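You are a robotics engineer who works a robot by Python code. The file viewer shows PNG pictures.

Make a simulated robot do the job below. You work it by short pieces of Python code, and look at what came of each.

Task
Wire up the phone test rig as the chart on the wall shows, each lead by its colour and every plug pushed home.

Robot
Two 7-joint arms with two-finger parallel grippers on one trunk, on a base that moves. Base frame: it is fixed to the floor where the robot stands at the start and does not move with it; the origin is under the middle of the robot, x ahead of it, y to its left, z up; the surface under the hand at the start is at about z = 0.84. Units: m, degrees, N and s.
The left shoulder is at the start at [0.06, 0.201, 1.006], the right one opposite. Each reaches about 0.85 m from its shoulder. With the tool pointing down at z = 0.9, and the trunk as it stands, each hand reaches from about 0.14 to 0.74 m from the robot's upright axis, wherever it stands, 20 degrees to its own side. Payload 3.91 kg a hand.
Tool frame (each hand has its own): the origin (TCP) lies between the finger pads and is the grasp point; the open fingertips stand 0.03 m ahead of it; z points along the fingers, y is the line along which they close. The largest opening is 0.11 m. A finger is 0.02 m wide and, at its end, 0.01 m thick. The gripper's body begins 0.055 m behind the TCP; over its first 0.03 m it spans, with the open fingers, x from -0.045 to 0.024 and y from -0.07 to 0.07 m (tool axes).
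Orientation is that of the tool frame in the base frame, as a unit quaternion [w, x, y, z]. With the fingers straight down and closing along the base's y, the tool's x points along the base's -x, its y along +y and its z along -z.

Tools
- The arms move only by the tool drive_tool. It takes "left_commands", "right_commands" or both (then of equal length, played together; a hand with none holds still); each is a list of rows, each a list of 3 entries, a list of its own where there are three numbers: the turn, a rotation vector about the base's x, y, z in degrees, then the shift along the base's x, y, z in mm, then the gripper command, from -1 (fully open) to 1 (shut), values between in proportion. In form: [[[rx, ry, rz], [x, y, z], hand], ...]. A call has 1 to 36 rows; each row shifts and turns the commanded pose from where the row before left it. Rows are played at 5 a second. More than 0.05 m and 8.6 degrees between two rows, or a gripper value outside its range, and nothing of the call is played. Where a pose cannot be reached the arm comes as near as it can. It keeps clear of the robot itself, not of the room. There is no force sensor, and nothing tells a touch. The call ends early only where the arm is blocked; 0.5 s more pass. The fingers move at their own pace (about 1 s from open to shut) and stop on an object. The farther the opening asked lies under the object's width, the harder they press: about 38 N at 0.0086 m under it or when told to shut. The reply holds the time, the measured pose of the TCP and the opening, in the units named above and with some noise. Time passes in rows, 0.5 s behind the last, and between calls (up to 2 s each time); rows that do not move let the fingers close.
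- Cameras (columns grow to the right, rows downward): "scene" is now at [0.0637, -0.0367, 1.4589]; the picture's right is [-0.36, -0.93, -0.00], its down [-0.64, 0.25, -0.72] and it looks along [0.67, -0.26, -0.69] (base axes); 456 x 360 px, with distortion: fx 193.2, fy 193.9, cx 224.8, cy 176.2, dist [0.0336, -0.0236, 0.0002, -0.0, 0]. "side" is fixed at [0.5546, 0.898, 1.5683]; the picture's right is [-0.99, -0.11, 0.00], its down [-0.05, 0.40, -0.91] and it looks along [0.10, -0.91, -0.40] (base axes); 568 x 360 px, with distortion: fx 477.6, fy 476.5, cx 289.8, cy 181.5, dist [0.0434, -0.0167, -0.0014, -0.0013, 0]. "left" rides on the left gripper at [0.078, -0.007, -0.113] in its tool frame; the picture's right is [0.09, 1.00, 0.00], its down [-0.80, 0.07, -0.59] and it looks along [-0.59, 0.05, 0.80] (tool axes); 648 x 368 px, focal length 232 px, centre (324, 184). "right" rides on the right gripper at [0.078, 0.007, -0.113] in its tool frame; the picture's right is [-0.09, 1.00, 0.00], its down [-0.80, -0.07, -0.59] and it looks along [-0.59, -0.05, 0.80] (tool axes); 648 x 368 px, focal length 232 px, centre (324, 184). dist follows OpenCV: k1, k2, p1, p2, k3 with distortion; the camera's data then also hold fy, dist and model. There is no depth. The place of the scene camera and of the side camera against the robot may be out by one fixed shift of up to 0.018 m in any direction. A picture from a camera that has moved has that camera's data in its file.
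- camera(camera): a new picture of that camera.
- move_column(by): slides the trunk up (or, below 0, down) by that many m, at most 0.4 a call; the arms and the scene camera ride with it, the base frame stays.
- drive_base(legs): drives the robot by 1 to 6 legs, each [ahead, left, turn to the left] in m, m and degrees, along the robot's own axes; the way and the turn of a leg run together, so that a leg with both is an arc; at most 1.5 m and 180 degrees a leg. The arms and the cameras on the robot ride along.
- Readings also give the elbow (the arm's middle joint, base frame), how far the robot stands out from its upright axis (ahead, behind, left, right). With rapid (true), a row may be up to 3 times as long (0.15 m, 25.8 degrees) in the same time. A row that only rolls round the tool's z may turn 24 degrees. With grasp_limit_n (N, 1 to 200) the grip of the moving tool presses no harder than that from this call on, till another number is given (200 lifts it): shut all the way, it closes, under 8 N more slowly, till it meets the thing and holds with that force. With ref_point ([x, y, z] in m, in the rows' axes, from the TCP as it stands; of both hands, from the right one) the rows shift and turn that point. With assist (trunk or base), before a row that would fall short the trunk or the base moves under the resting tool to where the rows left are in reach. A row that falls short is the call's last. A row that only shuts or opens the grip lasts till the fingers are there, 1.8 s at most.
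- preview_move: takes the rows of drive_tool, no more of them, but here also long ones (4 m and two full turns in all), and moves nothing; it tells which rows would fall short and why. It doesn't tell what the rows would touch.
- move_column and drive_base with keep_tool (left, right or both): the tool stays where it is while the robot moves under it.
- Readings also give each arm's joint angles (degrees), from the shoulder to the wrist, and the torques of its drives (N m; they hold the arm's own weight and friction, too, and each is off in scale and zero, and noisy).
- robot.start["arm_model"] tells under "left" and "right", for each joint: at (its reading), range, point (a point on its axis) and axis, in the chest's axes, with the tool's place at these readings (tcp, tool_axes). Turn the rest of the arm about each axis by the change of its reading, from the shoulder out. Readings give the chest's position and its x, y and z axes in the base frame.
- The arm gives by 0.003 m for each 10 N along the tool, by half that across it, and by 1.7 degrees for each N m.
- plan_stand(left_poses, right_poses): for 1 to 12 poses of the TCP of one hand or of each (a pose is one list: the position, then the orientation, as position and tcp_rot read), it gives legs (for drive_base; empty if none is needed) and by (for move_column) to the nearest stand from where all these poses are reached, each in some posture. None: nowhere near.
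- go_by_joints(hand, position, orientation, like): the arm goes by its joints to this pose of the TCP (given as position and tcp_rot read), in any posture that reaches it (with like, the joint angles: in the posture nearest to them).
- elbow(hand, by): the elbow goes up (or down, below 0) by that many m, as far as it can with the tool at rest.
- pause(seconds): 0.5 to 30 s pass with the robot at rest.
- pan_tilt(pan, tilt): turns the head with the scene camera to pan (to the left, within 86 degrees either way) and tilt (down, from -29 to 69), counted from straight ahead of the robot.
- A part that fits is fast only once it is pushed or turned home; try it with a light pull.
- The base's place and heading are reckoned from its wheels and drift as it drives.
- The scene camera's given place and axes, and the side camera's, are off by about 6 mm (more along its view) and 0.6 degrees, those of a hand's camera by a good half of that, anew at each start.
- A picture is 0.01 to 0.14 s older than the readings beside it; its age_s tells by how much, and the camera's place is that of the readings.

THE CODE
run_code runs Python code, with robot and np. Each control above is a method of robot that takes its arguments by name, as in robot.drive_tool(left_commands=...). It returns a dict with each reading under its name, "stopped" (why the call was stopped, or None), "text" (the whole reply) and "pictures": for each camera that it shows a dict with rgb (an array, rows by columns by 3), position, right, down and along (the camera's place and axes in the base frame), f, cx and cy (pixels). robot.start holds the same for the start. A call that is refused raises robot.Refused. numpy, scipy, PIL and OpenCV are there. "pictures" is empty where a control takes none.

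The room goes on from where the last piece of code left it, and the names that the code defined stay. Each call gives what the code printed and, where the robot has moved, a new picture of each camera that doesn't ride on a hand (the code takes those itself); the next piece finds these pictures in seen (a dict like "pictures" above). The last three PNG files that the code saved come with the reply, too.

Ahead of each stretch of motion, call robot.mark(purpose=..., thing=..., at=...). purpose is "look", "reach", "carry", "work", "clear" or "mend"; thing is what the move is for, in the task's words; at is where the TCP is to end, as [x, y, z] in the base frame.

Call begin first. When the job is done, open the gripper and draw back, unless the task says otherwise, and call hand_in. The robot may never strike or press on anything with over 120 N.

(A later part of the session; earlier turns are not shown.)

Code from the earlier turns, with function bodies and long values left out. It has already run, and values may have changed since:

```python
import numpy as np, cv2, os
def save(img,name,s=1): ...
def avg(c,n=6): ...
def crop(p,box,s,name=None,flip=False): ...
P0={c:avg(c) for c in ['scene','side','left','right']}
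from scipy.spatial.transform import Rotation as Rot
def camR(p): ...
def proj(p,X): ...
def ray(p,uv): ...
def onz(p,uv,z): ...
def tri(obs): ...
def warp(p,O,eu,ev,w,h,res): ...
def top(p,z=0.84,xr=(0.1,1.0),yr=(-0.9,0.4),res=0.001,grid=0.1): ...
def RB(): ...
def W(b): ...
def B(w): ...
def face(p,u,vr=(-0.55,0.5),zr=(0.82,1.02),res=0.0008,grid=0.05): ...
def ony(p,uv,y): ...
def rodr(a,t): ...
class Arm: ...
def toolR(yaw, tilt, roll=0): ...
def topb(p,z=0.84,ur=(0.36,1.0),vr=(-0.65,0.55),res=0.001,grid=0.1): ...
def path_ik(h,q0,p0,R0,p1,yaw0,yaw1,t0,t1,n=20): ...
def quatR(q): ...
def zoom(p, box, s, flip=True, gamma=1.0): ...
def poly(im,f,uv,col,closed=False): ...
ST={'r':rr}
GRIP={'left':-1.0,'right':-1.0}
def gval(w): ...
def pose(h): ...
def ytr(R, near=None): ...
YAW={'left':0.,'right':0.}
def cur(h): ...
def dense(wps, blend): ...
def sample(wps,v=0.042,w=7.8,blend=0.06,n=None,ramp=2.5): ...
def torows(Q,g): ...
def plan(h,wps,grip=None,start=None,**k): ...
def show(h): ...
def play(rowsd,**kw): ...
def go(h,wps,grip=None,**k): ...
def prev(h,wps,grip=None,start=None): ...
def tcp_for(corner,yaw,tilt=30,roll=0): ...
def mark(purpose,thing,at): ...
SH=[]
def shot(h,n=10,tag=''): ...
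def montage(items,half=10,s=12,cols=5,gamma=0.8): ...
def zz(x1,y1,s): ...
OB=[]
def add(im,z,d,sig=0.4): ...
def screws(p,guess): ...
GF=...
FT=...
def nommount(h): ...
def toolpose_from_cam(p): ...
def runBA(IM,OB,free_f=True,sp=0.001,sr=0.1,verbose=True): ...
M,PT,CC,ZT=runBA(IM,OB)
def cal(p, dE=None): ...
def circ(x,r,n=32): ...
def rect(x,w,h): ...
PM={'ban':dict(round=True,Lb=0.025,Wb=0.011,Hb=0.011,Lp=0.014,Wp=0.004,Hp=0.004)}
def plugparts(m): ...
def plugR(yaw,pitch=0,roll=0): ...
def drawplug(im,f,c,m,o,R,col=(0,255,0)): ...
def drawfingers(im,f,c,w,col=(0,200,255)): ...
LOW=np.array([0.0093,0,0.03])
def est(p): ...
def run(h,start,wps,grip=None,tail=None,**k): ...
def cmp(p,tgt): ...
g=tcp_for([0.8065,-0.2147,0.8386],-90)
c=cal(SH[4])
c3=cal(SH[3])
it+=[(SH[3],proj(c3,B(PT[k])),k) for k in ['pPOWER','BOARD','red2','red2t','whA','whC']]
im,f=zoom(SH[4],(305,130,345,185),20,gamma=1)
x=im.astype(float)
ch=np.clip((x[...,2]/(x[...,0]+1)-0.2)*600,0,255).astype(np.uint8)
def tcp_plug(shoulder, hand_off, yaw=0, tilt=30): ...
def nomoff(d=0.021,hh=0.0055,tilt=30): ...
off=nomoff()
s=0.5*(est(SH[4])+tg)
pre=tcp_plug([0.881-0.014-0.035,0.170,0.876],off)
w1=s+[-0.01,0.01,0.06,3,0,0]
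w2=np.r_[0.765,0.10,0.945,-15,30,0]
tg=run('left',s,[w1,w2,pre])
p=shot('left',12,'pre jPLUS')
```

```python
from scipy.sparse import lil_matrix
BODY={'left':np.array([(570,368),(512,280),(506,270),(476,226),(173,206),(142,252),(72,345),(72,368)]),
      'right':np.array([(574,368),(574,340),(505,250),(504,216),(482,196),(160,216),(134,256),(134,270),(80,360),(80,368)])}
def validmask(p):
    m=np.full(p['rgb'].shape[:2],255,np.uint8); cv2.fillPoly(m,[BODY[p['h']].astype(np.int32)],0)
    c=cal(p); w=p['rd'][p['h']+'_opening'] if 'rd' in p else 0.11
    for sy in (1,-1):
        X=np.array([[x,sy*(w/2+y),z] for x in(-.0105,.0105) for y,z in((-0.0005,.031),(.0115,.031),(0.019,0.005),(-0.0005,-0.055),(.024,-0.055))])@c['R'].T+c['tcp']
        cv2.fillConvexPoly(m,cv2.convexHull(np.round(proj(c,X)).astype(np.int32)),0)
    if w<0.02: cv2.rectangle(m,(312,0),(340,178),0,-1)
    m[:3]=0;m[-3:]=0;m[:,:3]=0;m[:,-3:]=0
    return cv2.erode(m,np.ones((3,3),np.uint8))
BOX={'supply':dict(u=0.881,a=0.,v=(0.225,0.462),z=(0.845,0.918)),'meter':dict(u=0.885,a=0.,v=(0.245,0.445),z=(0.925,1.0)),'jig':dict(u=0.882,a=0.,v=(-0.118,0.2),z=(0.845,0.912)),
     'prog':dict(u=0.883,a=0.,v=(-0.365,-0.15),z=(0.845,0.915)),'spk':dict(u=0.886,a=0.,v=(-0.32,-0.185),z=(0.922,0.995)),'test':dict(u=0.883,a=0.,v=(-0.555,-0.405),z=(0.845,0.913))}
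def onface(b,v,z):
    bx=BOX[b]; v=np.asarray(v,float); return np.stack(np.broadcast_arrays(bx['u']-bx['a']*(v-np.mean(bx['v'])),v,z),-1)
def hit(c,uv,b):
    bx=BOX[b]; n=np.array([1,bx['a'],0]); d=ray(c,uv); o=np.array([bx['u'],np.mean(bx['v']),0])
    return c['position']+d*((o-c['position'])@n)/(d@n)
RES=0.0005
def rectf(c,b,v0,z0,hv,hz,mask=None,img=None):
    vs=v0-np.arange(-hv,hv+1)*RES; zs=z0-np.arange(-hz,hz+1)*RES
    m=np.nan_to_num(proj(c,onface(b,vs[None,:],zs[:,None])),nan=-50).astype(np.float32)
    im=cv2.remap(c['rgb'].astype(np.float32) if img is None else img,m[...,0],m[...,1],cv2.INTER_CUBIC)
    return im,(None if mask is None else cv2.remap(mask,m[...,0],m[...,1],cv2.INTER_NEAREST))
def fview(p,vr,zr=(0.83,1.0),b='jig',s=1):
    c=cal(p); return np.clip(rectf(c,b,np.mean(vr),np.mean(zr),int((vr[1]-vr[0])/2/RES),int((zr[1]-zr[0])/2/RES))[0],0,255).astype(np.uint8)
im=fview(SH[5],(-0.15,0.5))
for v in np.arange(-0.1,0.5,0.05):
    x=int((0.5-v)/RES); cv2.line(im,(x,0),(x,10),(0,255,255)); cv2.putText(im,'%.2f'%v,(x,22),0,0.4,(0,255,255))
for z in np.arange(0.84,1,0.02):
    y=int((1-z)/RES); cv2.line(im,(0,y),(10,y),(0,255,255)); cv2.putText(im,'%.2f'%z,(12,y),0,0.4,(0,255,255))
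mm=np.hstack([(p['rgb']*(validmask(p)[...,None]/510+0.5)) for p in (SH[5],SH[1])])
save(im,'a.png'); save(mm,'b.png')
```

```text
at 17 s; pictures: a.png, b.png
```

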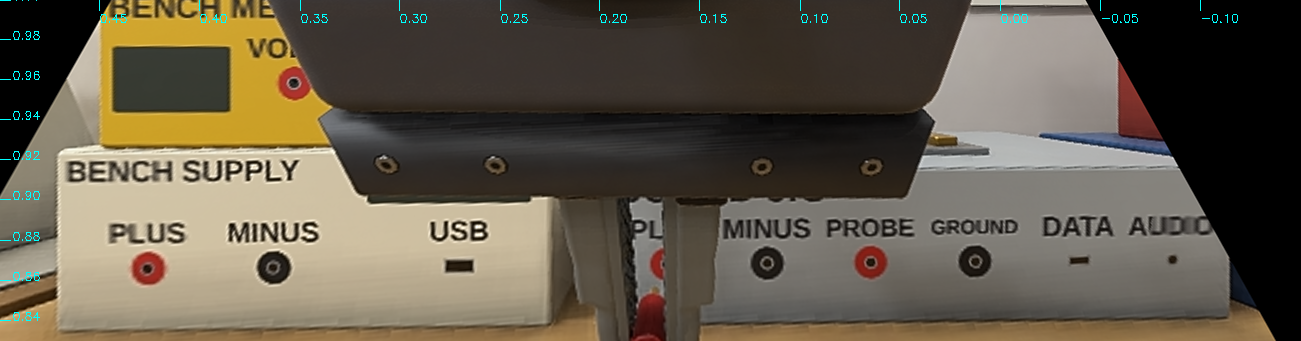

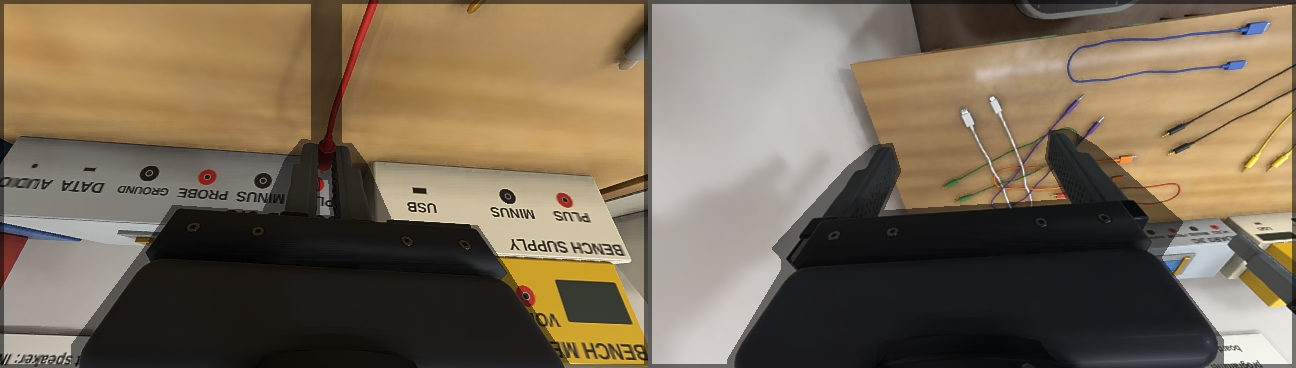

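```python
BOX['supply']['v']=(0.228,0.466)
SOCK={'sPLUS':('supply',0.426,0.866,'ban'),'sMINUS':('supply',0.363,0.866,'ban'),'sUSB':('supply',0.270,0.867,'A'),'VOLTS':('meter',0.353,0.958,'ban'),'COMMON':('meter',0.283,0.958,'ban'),
'jPLUS':('jig',0.168,0.868,'ban'),'jMINUS':('jig',0.1165,0.868,'ban'),'PROBE':('jig',0.0645,0.868,'ban'),'GROUND':('jig',0.0125,0.869,'ban'),'jDATA':('jig',-0.0395,0.869,'C'),'AUDIO':('jig',-0.087,0.869,'jack'),
'pPOWER':('prog',-0.1754,0.870,'C'),'BOARD':('prog',-0.228,0.870,'A'),'SCREEN':('prog',-0.2825,0.870,'A'),'OUT':('prog',-0.336,0.870,'bar'),'INPUT':('spk',-0.217,0.951,'jack'),'tDATA':('test',-0.44,0.869,'C'),'tPOWER':('test',-0.51,0.869,'bar')}
MP={k:B(v) for k,v in PT.items()}      # map points, bench frame
PB={}                                  # point -> box
for k,(b,v,z,t) in SOCK.items(): MP[k]=onface(b,v,z); PB[k]=b
FEAT={}                                # label features: name -> (ref shot, uv)
OBS={}                                 # (image key, point) -> (uv, sigma)
ALL={'L0':P0['left'],'R0':P0['right']}
for im_,k,uv,sg in OB:
    key={'s0':0,'s1':1,'s3':3}.get(im_,im_); OBS[(key,k)]=(uv,0.45)
for k,uv in {'pPOWER':(486.8,166.0),'BOARD':(433.7,200.6),'red2':(251.0,148.3),'red2t':(258.2,166.3),'whA':(132.3,210.7),'whC':(85.5,196.3)}.items(): OBS[(4,k)]=(np.array(uv),0.6)
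def img(k): return ALL[k] if k in ALL else SH[k]
def gray(p):
    if 'g' not in p: p['g']=(p['rgb']@np.array([0.25,0.5,0.25])).astype(np.float32)
    return p['g']
def vm(p):
    if 'vm' not in p: p['vm']=validmask(p)
    return p['vm']
def peak(R):
    y,x=np.unravel_index(np.argmax(R),R.shape)
    if y in(0,R.shape[0]-1) or x in(0,R.shape[1]-1): return None
    dx=(R[y,x-1]-R[y,x+1])/(2*(R[y,x-1]-2*R[y,x]+R[y,x+1])-1e-12); dy=(R[y-1,x]-R[y+1,x])/(2*(R[y-1,x]-2*R[y,x]+R[y+1,x])-1e-12)
    return x+dx-(R.shape[1]-1)/2,y+dy-(R.shape[0]-1)/2,R[y,x]
def pxsize(c,X):
    J=np.array([proj(c,X+d)-proj(c,X) for d in ([0,0.001,0],[0,0,0.001])]); 
    if not np.isfinite(J).all(): return 99
    return 1/np.linalg.svd(J)[1].min()
def find_sock(p,k,search=10):
    b,_,_,t=SOCK[k]; c=cal(p); X=MP[k].copy()
    hv,hz={'ban':(19,18),'A':(19,10),'C':(14,8),'jack':(9,9),'bar':(11,11)}[t]
    if pxsize(c,X)>3.5: return None
    v,z=X[1],X[2]
    # coarse: dark blob template
    im,m=rectf(c,b,v,z,hv+search,hz+search,vm(p),gray(p))
    yy,xx=np.mgrid[-hz:hz+1,-hv:hv+1]*RES*1000
    T={'ban':np.hypot(xx,yy)<7.7,'A':(abs(xx)<6.5)&(abs(yy)<2.6),'C':(abs(xx)<4.5)&(abs(yy)<1.6),'jack':np.hypot(xx,yy)<2,'bar':np.hypot(xx,yy)<3}[t]
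    T=-cv2.GaussianBlur(T.astype(np.float32),(0,0),1.2)
    pk=peak(cv2.matchTemplate(im,T,cv2.TM_CCOEFF_NORMED))
    if pk is None or pk[2]<0.5: return None
    v-=pk[0]*RES; z-=pk[1]*RES
    for i in range(2):
        im,m=rectf(c,b,v,z,hv+3,hz+3,vm(p),gray(p))
        if m[3:-3,3:-3].min()==0: return None
        pk=peak(cv2.matchTemplate(im,im[3:-3,3:-3][::-1,::-1].copy(),cv2.TM_CCOEFF_NORMED))
        if pk is None: return None
        v-=pk[0]*RES/2; z-=pk[1]*RES/2
    if pk[2]<0.85: return None
    return proj(c,onface(b,v,z)),pk[2]
HP=15
def track(p,name,search=8):
    rk,uv=FEAT[name]; b=PB[name]; c=cal(p); cr=cal(img(rk)); X=hit(cr,uv,b)
    ps=pxsize(c,X)
    if ps>2.6: return None
    pu=proj(c,X)
    if not(0<pu[0]<648 and 0<pu[1]<368) or vm(p)[int(pu[1]),int(pu[0])]==0: return None
    T,_=rectf(cr,b,X[1],X[2],HP,HP,None,gray(img(rk))); pr=pxsize(cr,X)
    v,z=X[1],X[2]
    for sr in (search,2):
        im,m=rectf(c,b,v,z,HP+sr,HP+sr,vm(p),gray(p))
        T2=cv2.GaussianBlur(T,(0,0),0.8+max(0,ps-pr)*0.7); im=cv2.GaussianBlur(im,(0,0),0.8+max(0,pr-ps)*0.7)
        pk=peak(cv2.matchTemplate(im,T2,cv2.TM_CCOEFF_NORMED))
        if pk is None: return None
        v-=pk[0]*RES; z-=pk[1]*RES
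    if m[2:-2,2:-2].min()==0 or pk[2]<(0.9 if ps<1.6 else 0.8): return None
    return proj(c,onface(b,v,z)),pk[2]
def newfeats(k,maxps=1.5):
    p=img(k); c=cal(p); n=0
    for b,bx in BOX.items():
        v0=np.mean(bx['v']); z0=np.mean(bx['z']); hv=int(np.diff(bx['v'])[0]/2/RES); hz=int(np.diff(bx['z'])[0]/2/RES)
        im,m=rectf(c,b,v0,z0,hv,hz,vm(p),gray(p)); m[0]=m[-1]=0; m[:,0]=m[:,-1]=0
        m=cv2.erode(m,np.ones((2*HP+1,2*HP+1),np.uint8))
        if m.max()==0: continue
        E=cv2.cornerMinEigenVal(cv2.GaussianBlur(im,(0,0),1),21)*(m>0)
        for i in range(40):
            y,x=np.unravel_index(np.argmax(E),E.shape)
            if E[y,x]<40: break
            E[max(0,y-16):y+17,max(0,x-22):x+23]=0
            X=onface(b,v0-(x-hv)*RES,z0-(y-hz)*RES); ps=pxsize(c,X)
            if ps>maxps: continue
            if not any(abs(X[2]-MP[s][2]-0.0165)<0.005 or X[2]>MP[s][2]+0.025 for s in SOCK if PB[s]==b): continue
            near=[f for f in FEAT if np.linalg.norm(MP[f]-X)<0.009 and pxsize(cal(img(FEAT[f][0])),X)<ps*1.4]
            if near: continue
            name='f%d'%len(FEAT); FEAT[name]=(k,proj(c,X)); PB[name]=b; MP[name]=X; OBS[(k,name)]=(proj(c,X),0.15); n+=1
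    return n
USED=set()
def observe(k,search=8):
    p=img(k); ns=nf=0
    for s in SOCK:
        if s in USED and p.get('used') is not None and s in p['used']: continue
        o=find_sock(p,s,search+2)
        if o is not None: OBS[(k,s)]=(o[0],0.15); ns+=1
    for f in FEAT:
        if FEAT[f][0]==k: continue
        o=track(p,f,search)
        if o is not None: OBS[(k,f)]=(o[0],0.2); nf+=1
        else: OBS.pop((k,f),None)
    return ns,nf
for k in (0,1,3,4,5): print(k,newfeats(k) if k in(3,5) else '',observe(k))
print([ (k,s,np.round(o[0],2).tolist()) for (k,s),o in OBS.items() if s in SOCK and o[1]<0.2])
print({k:observe(k) for k in (0,1,3,4,5)})
```

```text
0  (6, 0)
1  (0, 0)
3 16 (2, 0)
4  (1, 4)
5 39 (7, 0)
[(3, 'pPOWER', [467.36, 114.08]), (3, 'BOARD', [418.63, 155.69]), (0, 'pPOWER', [251.69, 202.99]), (0, 'jDATA', [316.32, 206.04]), (0, 'AUDIO', [293.53, 204.98]), (0, 'jMINUS', [390.1, 209.77]), (0, 'PROBE', [365.98, 208.58]), (0, 'GROUND', [341.31, 207.33]), (4, 'pPOWER', [486.28, 166.31]), (5, 'sPLUS', [564.21, 199.59]), (5, 'sMINUS', [507.08, 195.9]), (5, 'sUSB', [419.12, 190.21]), (5, 'PROBE', [206.92, 176.5]), (5, 'GROUND', [148.98, 172.8]), (5, 'jDATA', [89.35, 168.96]), (5, 'AUDIO', [34.31, 165.38])]
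{0: (6, 0), 1: (0, 0), 3: (2, 0), 4: (1, 4), 5: (7, 0)}
at 17 s; pictures: none, as the robot has not moved
```

```python
import scipy.sparse as sps
HANDS=['left','right']
GP=dict(mount=np.array([np.r_[Rot.from_matrix(M[h][0]@nommount(h)[0].T).as_rotvec(),M[h][1]-nommount(h)[1],M[h][2]/232.5-1] for h in HANDS]),
        grip=np.array([0.0235,-0.0626,0.0442,0.0243,0.0093,0.0301,0.]),base=np.zeros(3),zt=0.838)
HZ={'red1':.0057,'red2':.0057,'bk1':.0057,'bk2':.0057,'ye1':.0057,'ye2':.0057,'gn1':.0057,'gn2':.0057,'tcorner':0,'orA':.004,'blA':.004,'whA':.004}
EXTRA=[]   # (kind,...) extra constraints
def setM():
    for i,h in enumerate(HANDS):
        m=GP['mount'][i]; M[h]=(Rot.from_rotvec(m[:3]).as_matrix()@nommount(h)[0],nommount(h)[1]+m[3:6],232.5*(1+m[6]))
def BAfit(iters=5,verbose=True):
    cnt={}
    for (k,n) in OBS: cnt[n]=cnt.get(n,0)+1
    names=[n for n in MP if cnt.get(n,0)>=2 or (n in PB and cnt.get(n,0)>=1) or n in SOCK]
    ob=[(k,n) for (k,n) in OBS if n in names]; ims=sorted({k for k,n in ob},key=str); bxs=list(BOX)
    ii=np.array([ims.index(k) for k,n in ob]); nidx={n:i for i,n in enumerate(names)}; ni=np.array([nidx[n] for k,n in ob]); uv=np.array([OBS[o][0] for o in ob]); sg=np.array([OBS[o][1] for o in ob])
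    hi=np.array([HANDS.index(img(k)['h']) for k in ims])
    TP=[toolpose_from_cam(img(k)) for k in ims]; T0=np.array([B(t) for t,R in TP]); R0=np.array([RB().T@R for t,R in TP])
    oM,oG,oB,oZ,oP=0,14,21,24,25; oE=oP+2*len(bxs); oX=oE+6*len(ims); N=oX+3*len(names)
    x=np.r_[GP['mount'].ravel(),GP['grip'],GP['base'],GP['zt'],np.ravel([[BOX[b]['u'],BOX[b]['a']] for b in bxs]),np.ravel([img(k).get('dE',np.zeros(6)) for k in ims]),np.ravel([MP[n] for n in names])]
    NR=np.array([nommount(h)[0] for h in HANDS]); NT=np.array([nommount(h)[1] for h in HANDS])
    def rep(m,E,X):
        Rm=Rot.from_rotvec(m[:,:3]).as_matrix()@NR; tm=NT+m[:,3:6]; f=232.5*(1+m[:,6])
        R=Rot.from_rotvec(E[:,3:]).as_matrix()@R0; pos=T0+E[:,:3]+np.einsum('nij,nj->ni',R,tm[hi]); C=Rm[hi]@R.transpose(0,2,1)
        c=np.einsum('nij,nj->ni',C[ii],X[ni]-pos[ii]); return ((c[:,:2]/c[:,2:])*f[hi][ii][:,None]+[323.5,183.5]-uv)/sg[:,None]
    def gres(y):
        r=[]; sc=y[14:18]; ft=y[18:21]
        for i,h in enumerate(HANDS):
            m=y[7*i:7*i+7]; Rm=Rot.from_rotvec(m[:3]).as_matrix()@NR[i]; tm=NT[i]+m[3:6]; f=232.5*(1+m[6])
            pr=lambda P:(lambda c:c[:2]/c[2]*f+[323.5,183.5])(Rm@(np.array(P)-tm))
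            for k,yy in (('sa',sc[2]),('sb',sc[3]),('sc',-sc[3]),('sd',-sc[2])): r.append((pr([sc[0],yy,sc[1]])-GF[h][k])/0.3)
            for w,a,b,c2,d2 in FT[h]:
                r+=[(pr([-ft[0],w/2+ft[2],ft[1]])-a)/0.7,(pr([-ft[0],-w/2-ft[2],ft[1]])-b)/0.7,(pr([ft[0],w/2+ft[2],ft[1]])-c2)/0.7,(pr([ft[0],-w/2-ft[2],ft[1]])-d2)/0.7]
            r+=[m[:3]/0.02,m[3:6]/0.004,[m[6]/0.005]]
        r.append([(sc[0]-0.024)/0.001,(ft[1]-0.03)/0.0005,ft[2]/0.0003]); return np.concatenate(r)
    # linear constraints
    rows=[]
    def lin(d,val,s): rows.append((d,val,s))
    for j,k in enumerate(ims):
        for a in range(6):
            s=0.0013 if a<3 else np.radians(0.13); d={oE+6*j+a:1}
            bm=img(k).get('bm',0 if k in ALL else None)
            if bm==0:
                if a==0: d[oB]=-1; d[oB+2]=T0[j,1]
                if a==1: d[oB+1]=-1; d[oB+2]=-T0[j,0]
                if a==5: d[oB+2]=-1
            elif bm: s*=8 if a in(0,1,5) else 1
            lin(d,0,s)
    for a,s in enumerate((.01,.01,.02)): lin({oB+a:1},0,s)
    for j,b in enumerate(bxs):
        lin({oP+2*j:1},0.883,0.02); lin({oP+2*j+1:1,oP+2*bxs.index('jig')+1:-1} if b!='jig' else {oP+2*j+1:1},0,0.02)
        ss=[s for s in SOCK if PB[s]==b]
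        for s in ss[1:]: lin({oX+3*nidx[s]+2:1,oX+3*nidx[ss[0]]+2:-1},0,0.00015)
    for n in names:
        o=oX+3*nidx[n]
        if n in PB:
            j=bxs.index(PB[n]); lin({o:1,oP+2*j:-1,oP+2*j+1:(MP[n][1]-np.mean(BOX[PB[n]]['v']))},0,0.00015)
        if n in SOCK: lin({o+1:1},MP[n][1],0.05); lin({o+2:1},MP[n][2],0.05)
        if n in HZ: lin({o+2:1,oZ:-1},HZ[n],0.0007)
    for e in EXTRA:
        if e[0]=='dz': lin({oX+3*nidx[e[1]]+2:1,oX+3*nidx[e[2]]+2:-1},e[3],e[4])
        if e[0]=='touch' and e[1] in ims:
            j=ims.index(e[1]); lin({oE+6*j+2:1,oZ:-1},-(T0[j]+R0[j]@np.array([0.01,0,0.03]))[2],e[2])
    A=lil_matrix((len(rows),N)); bv=np.zeros(len(rows))
    for i,(d,val,s) in enumerate(rows):
        for k,v in d.items(): A[i,k]=v/s
        bv[i]=val/s
    A=A.tocsr(); n=len(ob); ar=np.arange(2*n).reshape(n,2)
    for it in range(iters):
        m=x[:14].reshape(2,7); E=x[oE:oX].reshape(-1,6); X=x[oX:].reshape(-1,3); r0=rep(m,E,X)
        w=1/np.sqrt(1+(np.linalg.norm(r0,axis=1)/2.5)**2); I=[];Jc=[];V=[]; eps=1e-6
        for blk,dim,cols in ((0,7,hi[ii]*7),(1,6,oE+6*ii),(2,3,oX+3*ni)):
            for a in range(dim):
                args=[m.copy(),E.copy(),X.copy()]; args[blk][:,a]+=eps
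                I.append(ar.ravel()); Jc.append(np.repeat(cols+a,2)); V.append((((rep(*args)-r0)/eps)*w[:,None]).ravel())
        J=sps.csr_matrix((np.concatenate(V),(np.concatenate(I),np.concatenate(Jc))),shape=(2*n,N))
        g0=gres(x[:21]); G=np.zeros((len(g0),N))
        for a in range(21): y=x[:21].copy(); y[a]+=eps; G[:,a]=(gres(y)-g0)/eps
        H=(J.T@J+A.T@A).toarray()+G.T@G; gr=J.T@(r0*w[:,None]).ravel()+A.T@(A@x-bv)+G.T@g0
        x=x-np.linalg.solve(H+1e-3*np.eye(N),gr)
    GP.update(mount=x[:14].reshape(2,7).copy(),grip=x[14:21].copy(),base=x[21:24].copy(),zt=x[24]); setM()
    for j,b in enumerate(bxs): BOX[b]['u'],BOX[b]['a']=x[oP+2*j:oP+2*j+2]
    for j,k in enumerate(ims): img(k)['dE']=x[oE+6*j:oE+6*j+6].copy()
    for nn in names: MP[nn]=x[oX+3*nidx[nn]:oX+3*nidx[nn]+3].copy()
    r0=rep(x[:14].reshape(2,7),x[oE:oX].reshape(-1,6),x[oX:].reshape(-1,3))*sg[:,None]
    GP['cov']=(np.linalg.inv(H+1e-3*np.eye(N)),oE,oX,ims,nidx); GP['res']=dict(zip(ob,r0))
    if verbose:
        for i,h in enumerate(HANDS): print(h,'rot',np.round(np.degrees(GP['mount'][i,:3]),2),'t',np.round(GP['mount'][i,3:6]*1000,1),'f',round(M[h][2],1))
        print('zt %.4f'%GP['zt'],{b:(round(v['u'],4),round(np.degrees(v['a']),2)) for b,v in BOX.items()})
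        print('n',n,'rms',round(float(np.sqrt((r0[sg<0.3]**2).mean())),3),'big',[(o,np.round(e,1).tolist()) for o,e in zip(ob,r0) if np.abs(e).max()>1.2][:12])
def relsd(k,s):
    C,oE,oX,ims,nidx=GP['cov']; a=oE+6*ims.index(k); b=oX+3*nidx[s]
    return np.round(1000*np.sqrt([C[a+i,a+i]+C[b+i,b+i]-2*C[a+i,b+i] for i in range(3)]),2)
for k in list(ALL)+[0,1,3,4,5]: img(k).setdefault('dE',np.zeros(6))
BAfit(); print({k:observe(k) for k in (0,1,3,4,5,'L0')}); BAfit()
def socks(): print({k:np.round(MP[k]*1000,1).tolist() for k in SOCK})
socks()
for k in (0,1,3,4,5): print(k,np.round(np.r_[SH[k]['dE'][:3]*1000,np.degrees(SH[k]['dE'][3:])],2),np.round(est(SH[k]),4))
print(relsd(5,'jMINUS'))
```

```text
left rot [-0.04 -0.46  0.38] t [ 3.6 -2.2 -0.8] f 232.3
right rot [ 0.02 -0.45 -0.23] t [ 2.1 -0.5 -2.9] f 232.6
zt 0.8383 {'supply': (np.float64(0.8774), np.float64(0.76)), 'meter': (np.float64(0.882), np.float64(0.74)), 'jig': (np.float64(0.8823), np.float64(0.74)), 'prog': (np.float64(0.8846), np.float64(0.86)), 'spk': (np.float64(0.8832), np.float64(0.74)), 'test': (np.float64(0.8863), np.float64(1.1))}
n 162 rms 0.018 big []
{0: (6, 0), 1: (0, 0), 3: (2, 0), 4: (1, 4), 5: (7, 0), 'L0': (3, 6)}
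left rot [ 0.02 -0.46  0.38] t [ 3.9 -2.3 -0.9] f 232.5
right rot [ 0.06 -0.45 -0.23] t [ 2.3 -0.4 -3. ] f 232.7
zt 0.8384 {'supply': (np.float64(0.8774), np.float64(0.79)), 'meter': (np.float64(0.8827), np.float64(0.74)), 'jig': (np.float64(0.8824), np.float64(0.74)), 'prog': (np.float64(0.8852), np.float64(0.92)), 'spk': (np.float64(0.883), np.float64(0.74)), 'test': (np.float64(0.8845), np.float64(1.1))}
n 168 rms 0.036 big []
{'sPLUS': [876.4, 419.1, 869.3], 'sMINUS': [877.2, 358.7, 869.3], 'sUSB': [878.4, 268.7, 869.3], 'VOLTS': [882.6, 355.3, 954.9], 'COMMON': [883.5, 283.0, 954.9], 'jPLUS': [880.8, 167.2, 869.0], 'jMINUS': [881.4, 116.3, 869.0], 'PROBE': [882.1, 64.0, 869.0], 'GROUND': [882.8, 10.9, 869.0], 'jDATA': [883.4, -42.3, 869.0], 'AUDIO': [884.1, -90.4, 869.0], 'pPOWER': [883.9, -177.1, 870.4], 'BOARD': [884.8, -229.6, 870.4], 'SCREEN': [885.6, -283.5, 870.4], 'OUT': [886.5, -336.1, 870.4], 'INPUT': [882.5, -215.1, 951.4], 'tDATA': [883.6, -432.2, 875.3], 'tPOWER': [884.9, -501.4, 875.3]}
0 [-0.47 -1.38 -0.77  0.05  0.04 -0.11] [ 0.6344 -0.0482  1.1224 -0.7939 -0.0167  0.1046]
1 [-0.5   0.24 -0.43 -0.09  0.01  0.04] [ 0.4619 -0.414   1.1578 -0.7853 -0.037   0.0179]
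3 [ 0.6   0.08  1.02 -0.06 -0.   -0.05] [  0.8026  -0.2093   0.9143 -81.9657  30.0073  -0.1683]
4 [ 0.82  1.34 -0.15  0.03 -0.    0.08] [ 8.05300e-01 -2.08700e-01  8.71100e-01 -8.99269e+01  3.00355e+01
  7.22000e-02]
5 [-0.44 -0.27  0.13  0.11  0.   -0.03] [ 0.8025  0.1701  0.9007 -0.1568 30.0636  0.3502]
[1.08 0.57 0.75]
at 17 s; pictures: none, as the robot has not moved
```

```python
def tile(k,m,o,R,ctr=None,half=(18,26),s=12,gamma=0.8,extra=None):
    c=cal(SH[k]); u=proj(c,o+R@np.array([-0.006,0,0])) if ctr is None else ctr
    x,y=int(round(u[0])),int(round(u[1]))
    im,f=zoom(c,(x-half[0],y-half[1],x+half[0],y+half[1]),s,gamma=gamma); drawplug(im,f,c,m,o,R)
    if extra: extra(im,f,c)
    return im
m=PM['ban']; zt=GP['zt']
o2=np.array([0.7543,-0.2368,zt+0.00575]); o1=np.array([0.8062,-0.2363,zt+0.00575])
c4=cal(SH[4]); o1g=o1.copy(); o1g[0]=c4['tcp'][0]
inh=c4['R'].T@(o1g-c4['tcp']); print(inh, toolR(0,30)@(inh-LOW))
c5=cal(SH[5])
save(np.vstack([np.hstack([tile(3,m,o2,plugR(-89)),tile(4,m,o2,plugR(-89)),np.zeros((624,432,3),np.uint8)]),
   np.hstack([tile(3,m,o1,plugR(-91.5)),tile(4,m,o1g,plugR(-90)),tile(5,m,c5['tcp']+c5['R']@inh,c5['R']@toolR(0,30).T)])]),'a.png')
```

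```text
[-1.03765782e-02 -6.91438605e-05  3.71312080e-02] [ 2.06060206e-02 -6.91438605e-05  3.66248183e-03]
at 17 s; pictures: a.png
```

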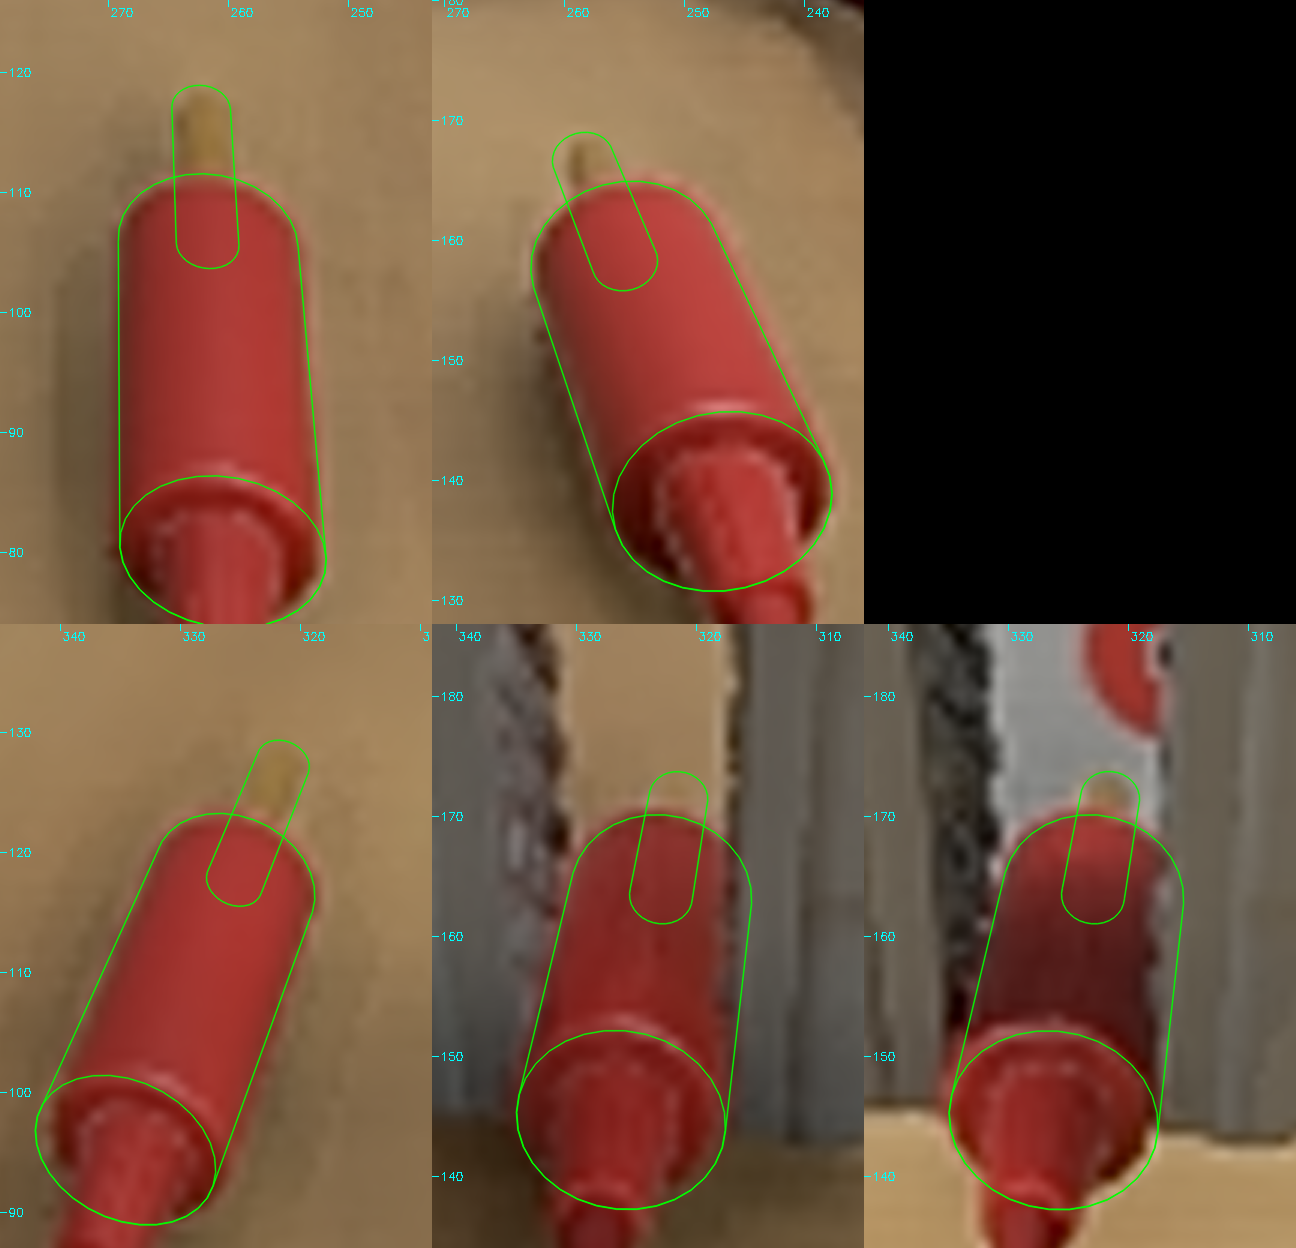

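```python
def validmask(p):
    m=np.full(p['rgb'].shape[:2],255,np.uint8); cv2.fillPoly(m,[BODY[p['h']].astype(np.int32)],0)
    c=cal(p); w=p['rd'][p['h']+'_opening'] if 'rd' in p else 0.11
    for sy in (1,-1):
        for part in (((-0.0003,.0305),(.0105,.0305),(.0115,0.005),(-0.0003,0.005)),((-0.0003,0.012),(0.0175,0.012),(-0.0003,-0.055),(.0215,-0.055))):
            X=np.array([[x,sy*(w/2+y),z] for x in(-.0098,.0098) for y,z in part])@c['R'].T+c['tcp']
            cv2.fillConvexPoly(m,cv2.convexHull(np.round(proj(c,X)).astype(np.int32)),0)
    if w<0.022: cv2.rectangle(m,(310,0),(340,p.get('ptop',174)),0,-1)
    m[:3]=0;m[-3:]=0;m[:,:3]=0;m[:,-3:]=0
    return cv2.erode(m,np.ones((3,3),np.uint8))
for p in SH: p.pop('vm',None)
def partial(k,s,ref,refk,search=10):
    p=img(k); c=cal(p); b=PB[s]; X=MP[s]; hv=hz=20 if SOCK[s][3] in('ban','A') else 13
    cr=cal(img(refk)); Xr=hit(cr,OBS[(refk,ref)][0],PB[ref])
    T,_=rectf(cr,PB[ref],Xr[1],Xr[2],hv+search,hz+search,None,gray(img(refk)))
    im,m=rectf(c,b,X[1],X[2],hv,hz,vm(p),gray(p))
    R=cv2.matchTemplate(T,im,cv2.TM_CCOEFF_NORMED,mask=(m>0).astype(np.float32)); pk=peak(np.nan_to_num(R))
    if pk is None: return None
    Xn=onface(b,X[1]+pk[0]*RES,X[2]+pk[1]*RES); print('  partial',s,'vis %.2f ncc %.2f'%((m>0).mean(),pk[2]),'shift mm',np.round((Xn-X)*1000,2))
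    return proj(c,Xn)
print(observe(5)); u=partial(5,'jPLUS','PROBE',5); OBS[(5,'jPLUS')]=(u,0.3); OBS.pop((1,'jPLUS'),None)
BAfit(); socks()
def drawsock(s):
    def fn(im,f,c):
        t=SOCK[s][3]; R=plugR(np.degrees(BOX[PB[s]]['a']))
        for sh in {'ban':[circ(0,0.0078),circ(0,0.002)],'A':[rect(0,0.0125,0.005)],'C':[rect(0,0.0088,0.003)],'jack':[circ(0,0.0018)],'bar':[circ(0,0.003)]}[t]:
            poly(im,f,proj(c,sh@R.T+MP[s]),(0,255,255),True)
    return fn
inh=inh+toolR(0,30).T@np.array([0,0.00025,0.00025])
c5=cal(SH[5])
save(np.hstack([tile(5,m,c5['tcp']+c5['R']@inh,c5['R']@toolR(0,30).T,ctr=(322,175),extra=drawsock('jPLUS')),tile(5,m,c5['tcp']+c5['R']@inh,np.eye(3),ctr=(262,175),extra=drawsock('jMINUS'))]),'a.png')
```

```text
(8, 0)
  partial jPLUS vis 0.32 ncc 0.99 shift mm [ 0.01 -0.71 -0.09]
left rot [ 0.02 -0.46  0.38] t [ 3.9 -2.2 -0.9] f 232.5
right rot [ 0.06 -0.46 -0.23] t [ 2.3 -0.4 -3. ] f 232.7
zt 0.8384 {'supply': (np.float64(0.8773), np.float64(0.79)), 'meter': (np.float64(0.8829), np.float64(0.75)), 'jig': (np.float64(0.8824), np.float64(0.75)), 'prog': (np.float64(0.8852), np.float64(0.91)), 'spk': (np.float64(0.883), np.float64(0.75)), 'test': (np.float64(0.8835), np.float64(1.11))}
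n 169 rms 0.036 big []
{'sPLUS': [876.3, 418.9, 869.3], 'sMINUS': [877.1, 358.7, 869.3], 'sUSB': [878.4, 268.7, 869.3], 'VOLTS': [882.8, 355.5, 954.7], 'COMMON': [883.7, 283.0, 954.7], 'jPLUS': [880.7, 166.5, 869.0], 'jMINUS': [881.4, 116.2, 869.0], 'PROBE': [882.1, 64.0, 869.0], 'GROUND': [882.8, 10.9, 869.0], 'jDATA': [883.4, -42.3, 869.0], 'AUDIO': [884.1, -90.4, 869.0], 'pPOWER': [883.9, -177.1, 870.5], 'BOARD': [884.8, -229.6, 870.4], 'SCREEN': [885.6, -283.5, 870.4], 'OUT': [886.5, -336.1, 870.5], 'INPUT': [882.5, -215.1, 951.4], 'tDATA': [882.6, -431.0, 876.4], 'tPOWER': [883.9, -500.0, 876.4]}
at 17 s; pictures: a.png
```

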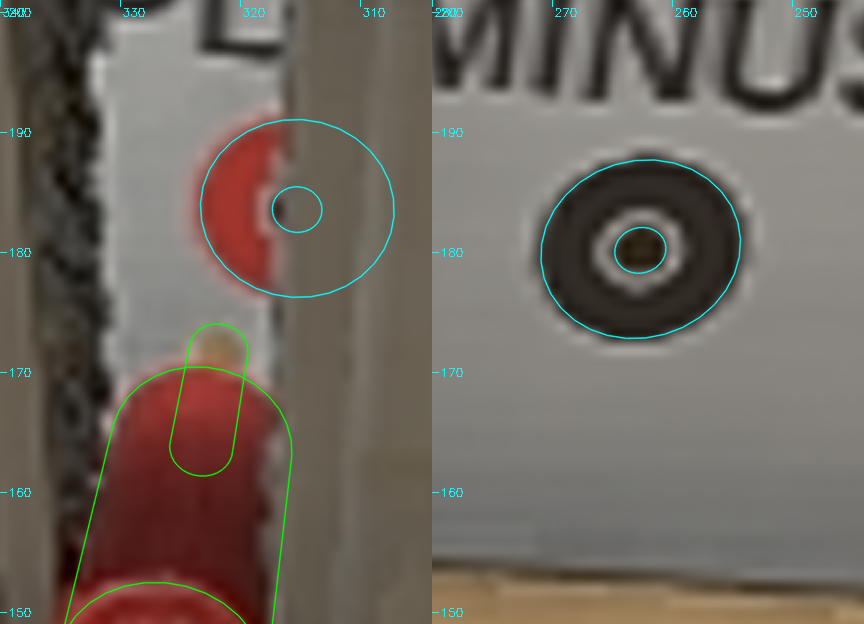

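```python
HOLD=dict(h='left',t='ban',off=inh.copy(),Rp=toolR(0,30).T)
def sockR(s): return plugR(np.degrees(BOX[PB[s]]['a']))
def at_sock(s,gap,dv=0,dz=0,H=None):
    # tool pose with the pin's tip 'gap' in front of the face (negative: inside)
    H=H or HOLD; Rs=sockR(s); R=Rs@H['Rp'].T; sh=MP[s]+Rs@np.array([-gap-PM[H['t']]['Lp'],dv,dz])
    return np.r_[sh-R@H['off'],ytr(R,0)]
def tiperr(k,s):
    c=cal(SH[k]); Rp=c['R']@HOLD['Rp']; tip=c['tcp']+c['R']@HOLD['off']+Rp@np.array([PM[HOLD['t']]['Lp'],0,0])
    e=sockR(s).T@(tip-MP[s]); print('  tip - socket (u,v,z) mm',np.round(e*1000,2),'plug yaw/pitch/roll',np.round(Rot.from_matrix(sockR(s).T@Rp).as_euler('ZYX',degrees=True)*[1,-1,1],2)); return e
def view(k,s,**kw):
    c=cal(SH[k]); ctr=(323,166) if SH[k]['h']=='left' else (321,160)
    a=tile(k,PM[HOLD['t']],c['tcp']+c['R']@HOLD['off'],c['R']@HOLD['Rp'],ctr=ctr,half=(20,28),extra=drawsock(s) if s else None,**kw)
    b=zoom(c,(ctr[0]-20,ctr[1]-28,ctr[0]+20,ctr[1]+28),12,gamma=0.8)[0]
    return np.hstack([a,b])
def locate(k,new=True,verbose=False):
    SH[k].setdefault('dE',np.zeros(6)); o=observe(k,search=10); BAfit(3,False); o=observe(k,search=5)
    n=newfeats(k) if new else 0
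    BAfit(3,verbose); r=np.array([e for (kk,nn),e in GP['res'].items() if kk==k])
    print('  located',k,o,'new',n,'rms %.2f'%np.sqrt((r**2).mean()),'dE',np.round(np.r_[SH[k]['dE'][:3]*1000,np.degrees(SH[k]['dE'][3:])],2))
tiperr(5,'jPLUS')
tg=run('left',est(SH[5]),[at_sock('jPLUS',0.005)],v=0.015)
p=shot('left',12,'near jPLUS'); cmp(p,tg); k=len(SH)-1
locate(k,verbose=True); print('true - target',np.round((est(p)-tg)*[1000,1000,1000,1,1,1],2)); tiperr(k,'jPLUS'); tiperr(5,'jPLUS'); print(relsd(k,'jPLUS'))
save(view(k,'jPLUS'),'a.png')
```

```text
tip - socket (u,v,z) mm [-36.57   4.26   5.07] plug yaw/pitch/roll [-0.92  0.06  0.35]
left pos [0.8355 0.1665 0.8966] ytr [ 0.84 30.21 -0.24] open 0.0101 q [-20.1, 45.7, -22.4, 84.3, -15.4, 24.1, 16.9] elbow [0.482 0.197 1.255] chest z 1.0084 t 18.2
  rows 5 reading move - commanded (mm,deg) [-0.05  1.38 -0.07  0.11  0.26 -0.25]
shot 6 left near jPLUS mount [ 0.0781 -0.0071 -0.1137]
  cam-tgt [ 1.05  0.56  1.7   0.08  0.33 -0.2 ]  read-tgt [ 1.38  0.78  0.88  0.09  0.21 -0.24]
left rot [ 0.04 -0.45  0.37] t [ 4.  -2.2 -1. ] f 232.4
right rot [ 0.08 -0.46 -0.23] t [ 2.4 -0.4 -3.1] f 232.7
zt 0.8388 {'supply': (np.float64(0.8773), np.float64(0.8)), 'meter': (np.float64(0.8769), np.float64(0.73)), 'jig': (np.float64(0.8823), np.float64(0.77)), 'prog': (np.float64(0.8853), np.float64(0.91)), 'spk': (np.float64(0.883), np.float64(0.77)), 'test': (np.float64(0.8829), np.float64(1.12))}
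n 214 rms 0.033 big []
  located 6 (8, 30) new 7 rms 0.02 dE [-0.45 -0.44 -1.1   0.06  0.01 -0.04]
true - target [ 0.6   0.12  0.6   0.04  0.32 -0.14]
  tip - socket (u,v,z) mm [-4.14 -0.07  0.2 ] plug yaw/pitch/roll [ 0.03  0.32 -0.14]
  tip - socket (u,v,z) mm [-36.3    4.27   4.91] plug yaw/pitch/roll [-0.92  0.07  0.34]
[1.01 0.36 0.67]
at 18 s; pictures: scene, side, a.png
```

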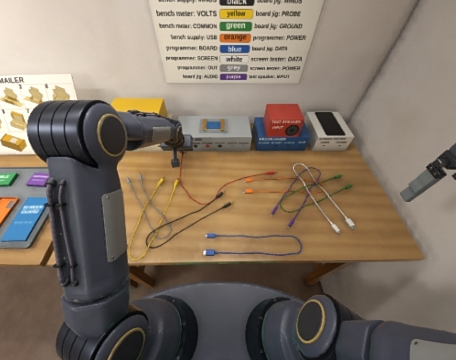

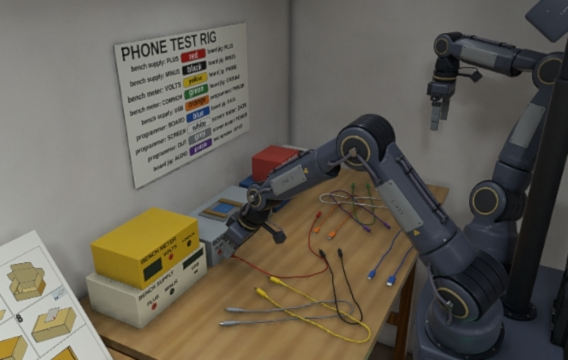

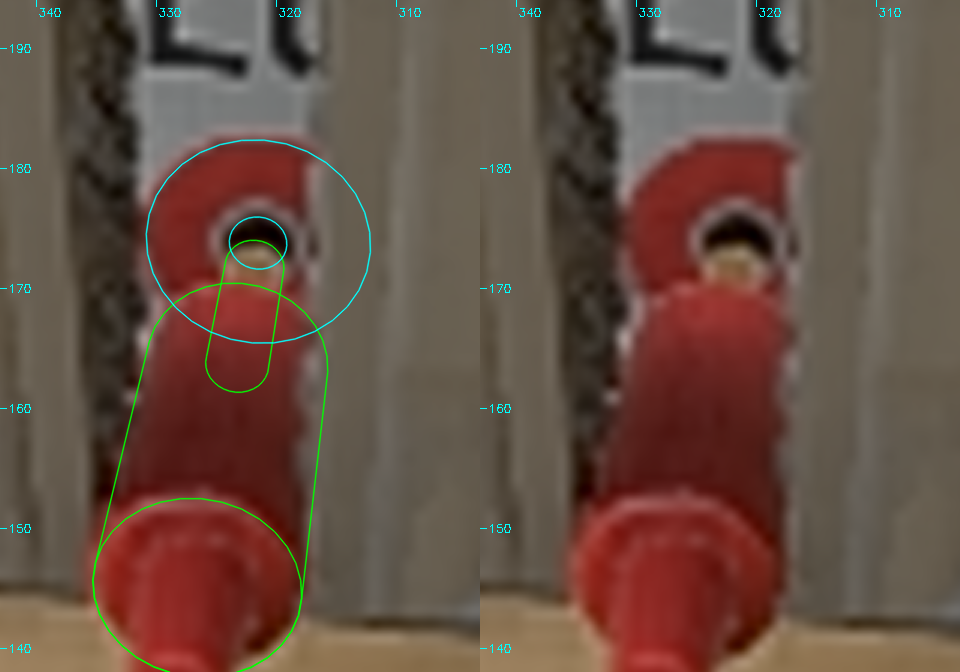

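```python
mark('work','red lead',at_sock('jPLUS',-0.014))
print(ST['r']['left_joint torques'])
tg=run('left',est(SH[6]),[at_sock('jPLUS',-0.005)],v=0.004,ramp=1)
print(ST['r']['left_joint torques'])
p=shot('left',12,'in5 jPLUS'); cmp(p,tg); k=len(SH)-1
locate(k,new=False); print('true - target',np.round((est(p)-tg)*[1000,1000,1000,1,1,1],2)); tiperr(k,'jPLUS')
save(view(k,'jPLUS'),'a.png')
```

```text
[-4.84, -13.59, 1.12, -6.64, -0.13, -0.54, -0.1]
left pos [0.844  0.1646 0.8961] ytr [ 0.8  29.45 -0.12] open 0.0101 q [-19.1, 46.8, -21.5, 81.4, -15.0, 26.3, 16.1] elbow [0.485 0.199 1.251] chest z 1.0084 t 19.3
  rows 4 reading move - commanded (mm,deg) [-0.84 -2.02 -0.53 -0.01 -0.44 -0.02]
[-5.7, -13.64, 1.44, -7.35, -0.15, -0.95, 0.02]
shot 7 left in5 jPLUS mount [ 0.0792 -0.0042 -0.1137]
  cam-tgt [-1.25  1.52  0.39  0.17 -0.27 -0.09]  read-tgt [-0.06 -1.36 -0.25  0.04 -0.55 -0.12]
  located 7 (8, 33) new 0 rms 0.03 dE [ 0.42 -1.2   0.15  0.02  0.02 -0.07]
true - target [-0.83  0.32  0.55  0.09 -0.28 -0.07]
  tip - socket (u,v,z) mm [ 4.08 -0.11  0.45] plug yaw/pitch/roll [ 0.06 -0.28 -0.07]
at 19 s; pictures: scene, side, a.png
```

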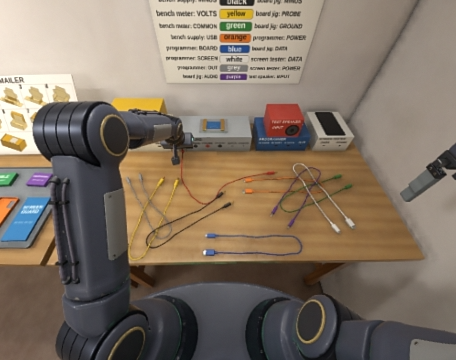

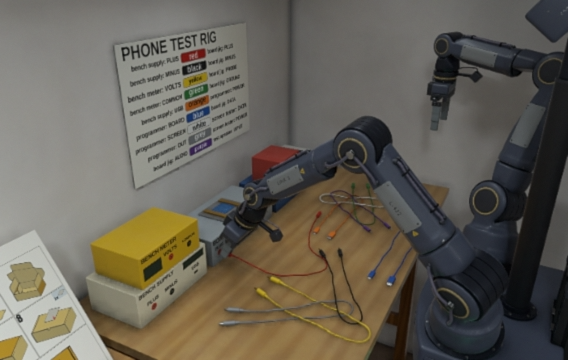

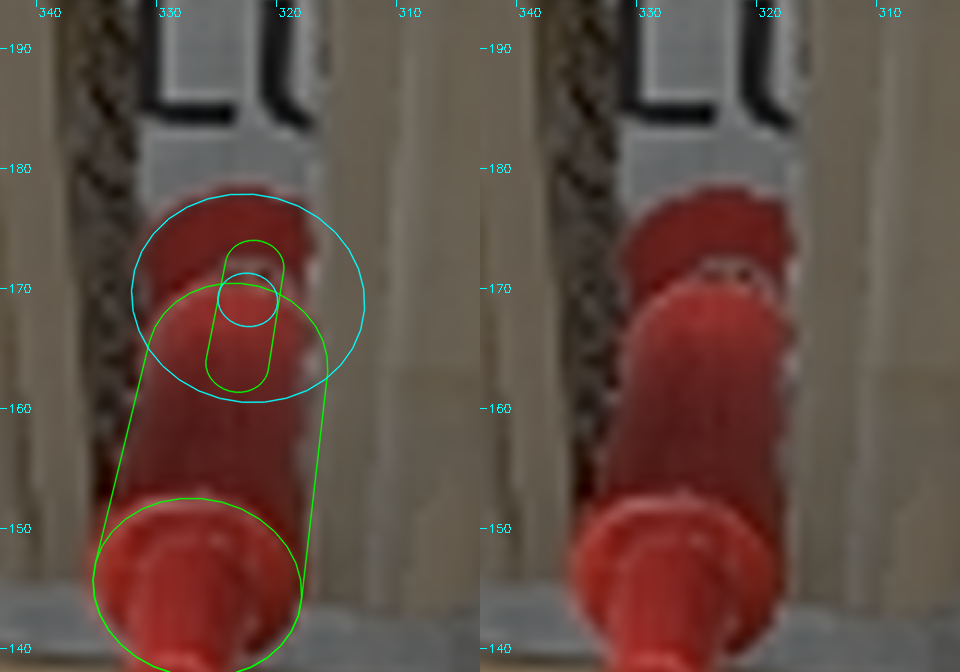

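```python
s=est(SH[7]); e=s.copy(); e[:3]+=sockR('jPLUS')@np.array([0.012,0,-0.0002])
tg=run('left',s,[e],v=0.005,ramp=1)
print(ST['r']['left_joint torques'])
p=shot('left',12,'home jPLUS'); cmp(p,tg); k=len(SH)-1
locate(k,new=False); print('true - target',np.round((est(p)-tg)*[1000,1000,1000,1,1,1],2)); tiperr(k,'jPLUS')
save(view(k,'jPLUS'),'a.png')
crop(avg('side'),(195,215,275,275),10,'b.png')
```

```text
left pos [0.8513 0.1652 0.8969] ytr [ 0.9  29.14  0.16] open 0.0101 q [-18.3, 48.2, -20.8, 78.4, -14.6, 28.2, 15.6] elbow [0.495 0.199 1.242] chest z 1.0083 t 20.2
  rows 4 reading move - commanded (mm,deg) [-4.71  0.41  1.    0.09 -0.31  0.28]
[-6.66, -13.74, 1.41, -9.33, -0.07, -2.12, -0.01]
shot 8 left home jPLUS mount [ 0.077  -0.0042 -0.1125]
  cam-tgt [-2.81  1.4   0.35  0.16 -0.5   0.08]  read-tgt [-3.94 -1.27  0.2   0.04 -0.57  0.23]
  located 8 (8, 30) new 0 rms 0.02 dE [-0.14 -1.25 -0.35  0.06 -0.04 -0.04]
true - target [-2.94  0.15  0.    0.13 -0.46  0.13]
  tip - socket (u,v,z) mm [12.92 -0.1  -0.16] plug yaw/pitch/roll [ 0.17 -0.74  0.06]
at 20 s; pictures: scene, side, a.png, b.png
```

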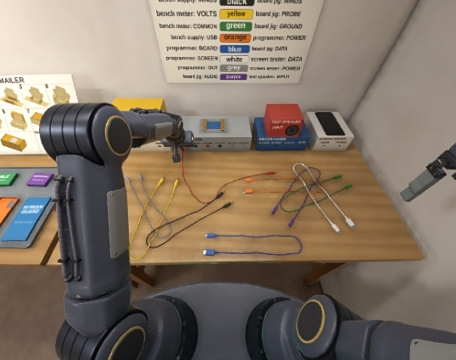

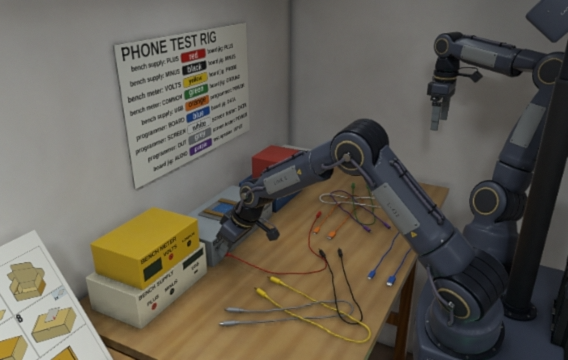

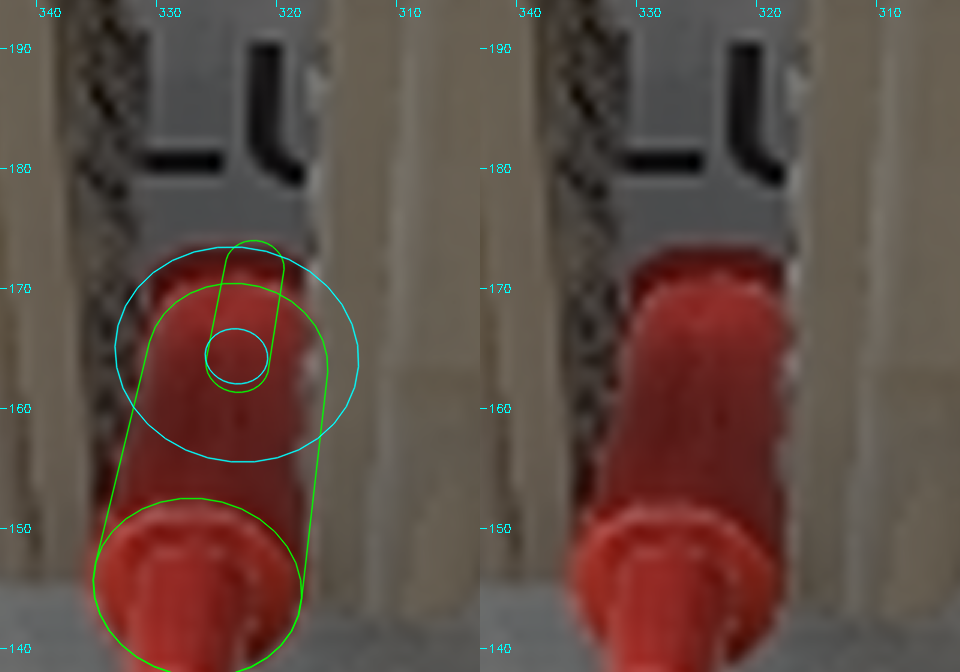

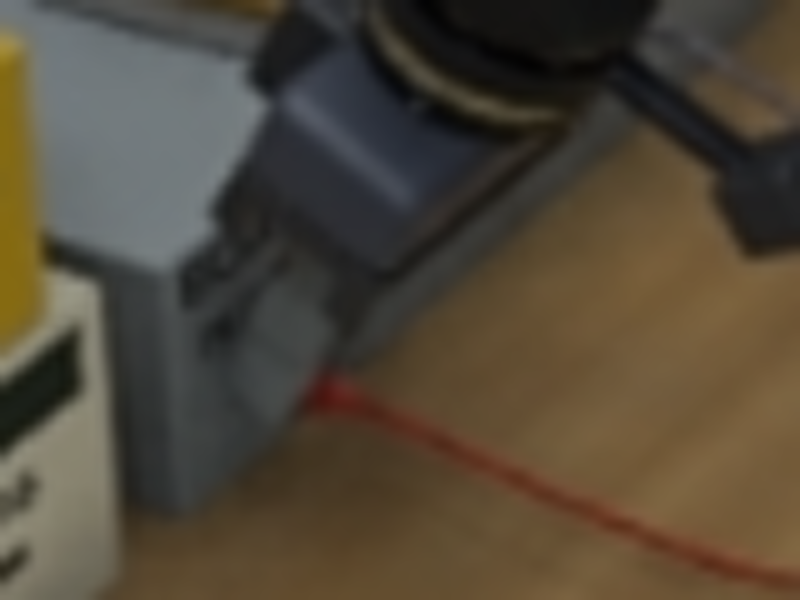

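```python
s=est(SH[8]); e=s.copy(); e[:3]+=sockR('jPLUS')@np.array([0.003,0,0])
tg=run('left',s,[e],v=0.003,ramp=1)
print(ST['r']['left_joint torques'])
p=shot('left',12,'home2 jPLUS'); cmp(p,tg); k=len(SH)-1
locate(k,new=False); print('true - target',np.round((est(p)-tg)*[1000,1000,1000,1,1,1],2)); tiperr(k,'jPLUS')
save(view(k,'jPLUS'),'a.png')
```

```text
left pos [0.8515 0.1653 0.8971] ytr [ 0.85 28.84 -0.  ] open 0.0101 q [-17.9, 48.4, -20.5, 77.8, -14.4, 29.0, 15.2] elbow [0.496 0.2   1.244] chest z 1.0083 t 20.9
  rows 3 reading move - commanded (mm,deg) [-2.72  0.07  0.2  -0.04 -0.31 -0.17]
[-4.88, -14.4, 1.48, -11.87, -0.35, -3.23, -0.16]
shot 9 left home2 jPLUS mount [ 0.0776 -0.0062 -0.1108]
  cam-tgt [-2.4  -0.47 -1.51 -0.01 -0.48 -0.07]  read-tgt [-3.72 -1.36  0.4  -0.13 -0.42 -0.07]
  located 9 (8, 28) new 0 rms 0.02 dE [-0.28  0.41  1.42  0.02 -0.09 -0.04]
true - target [-2.68 -0.06 -0.09 -0.05 -0.39 -0.05]
  tip - socket (u,v,z) mm [12.93 -0.11 -0.19] plug yaw/pitch/roll [ 0.12 -1.14  0.02]
at 21 s; pictures: scene, side, a.png
```

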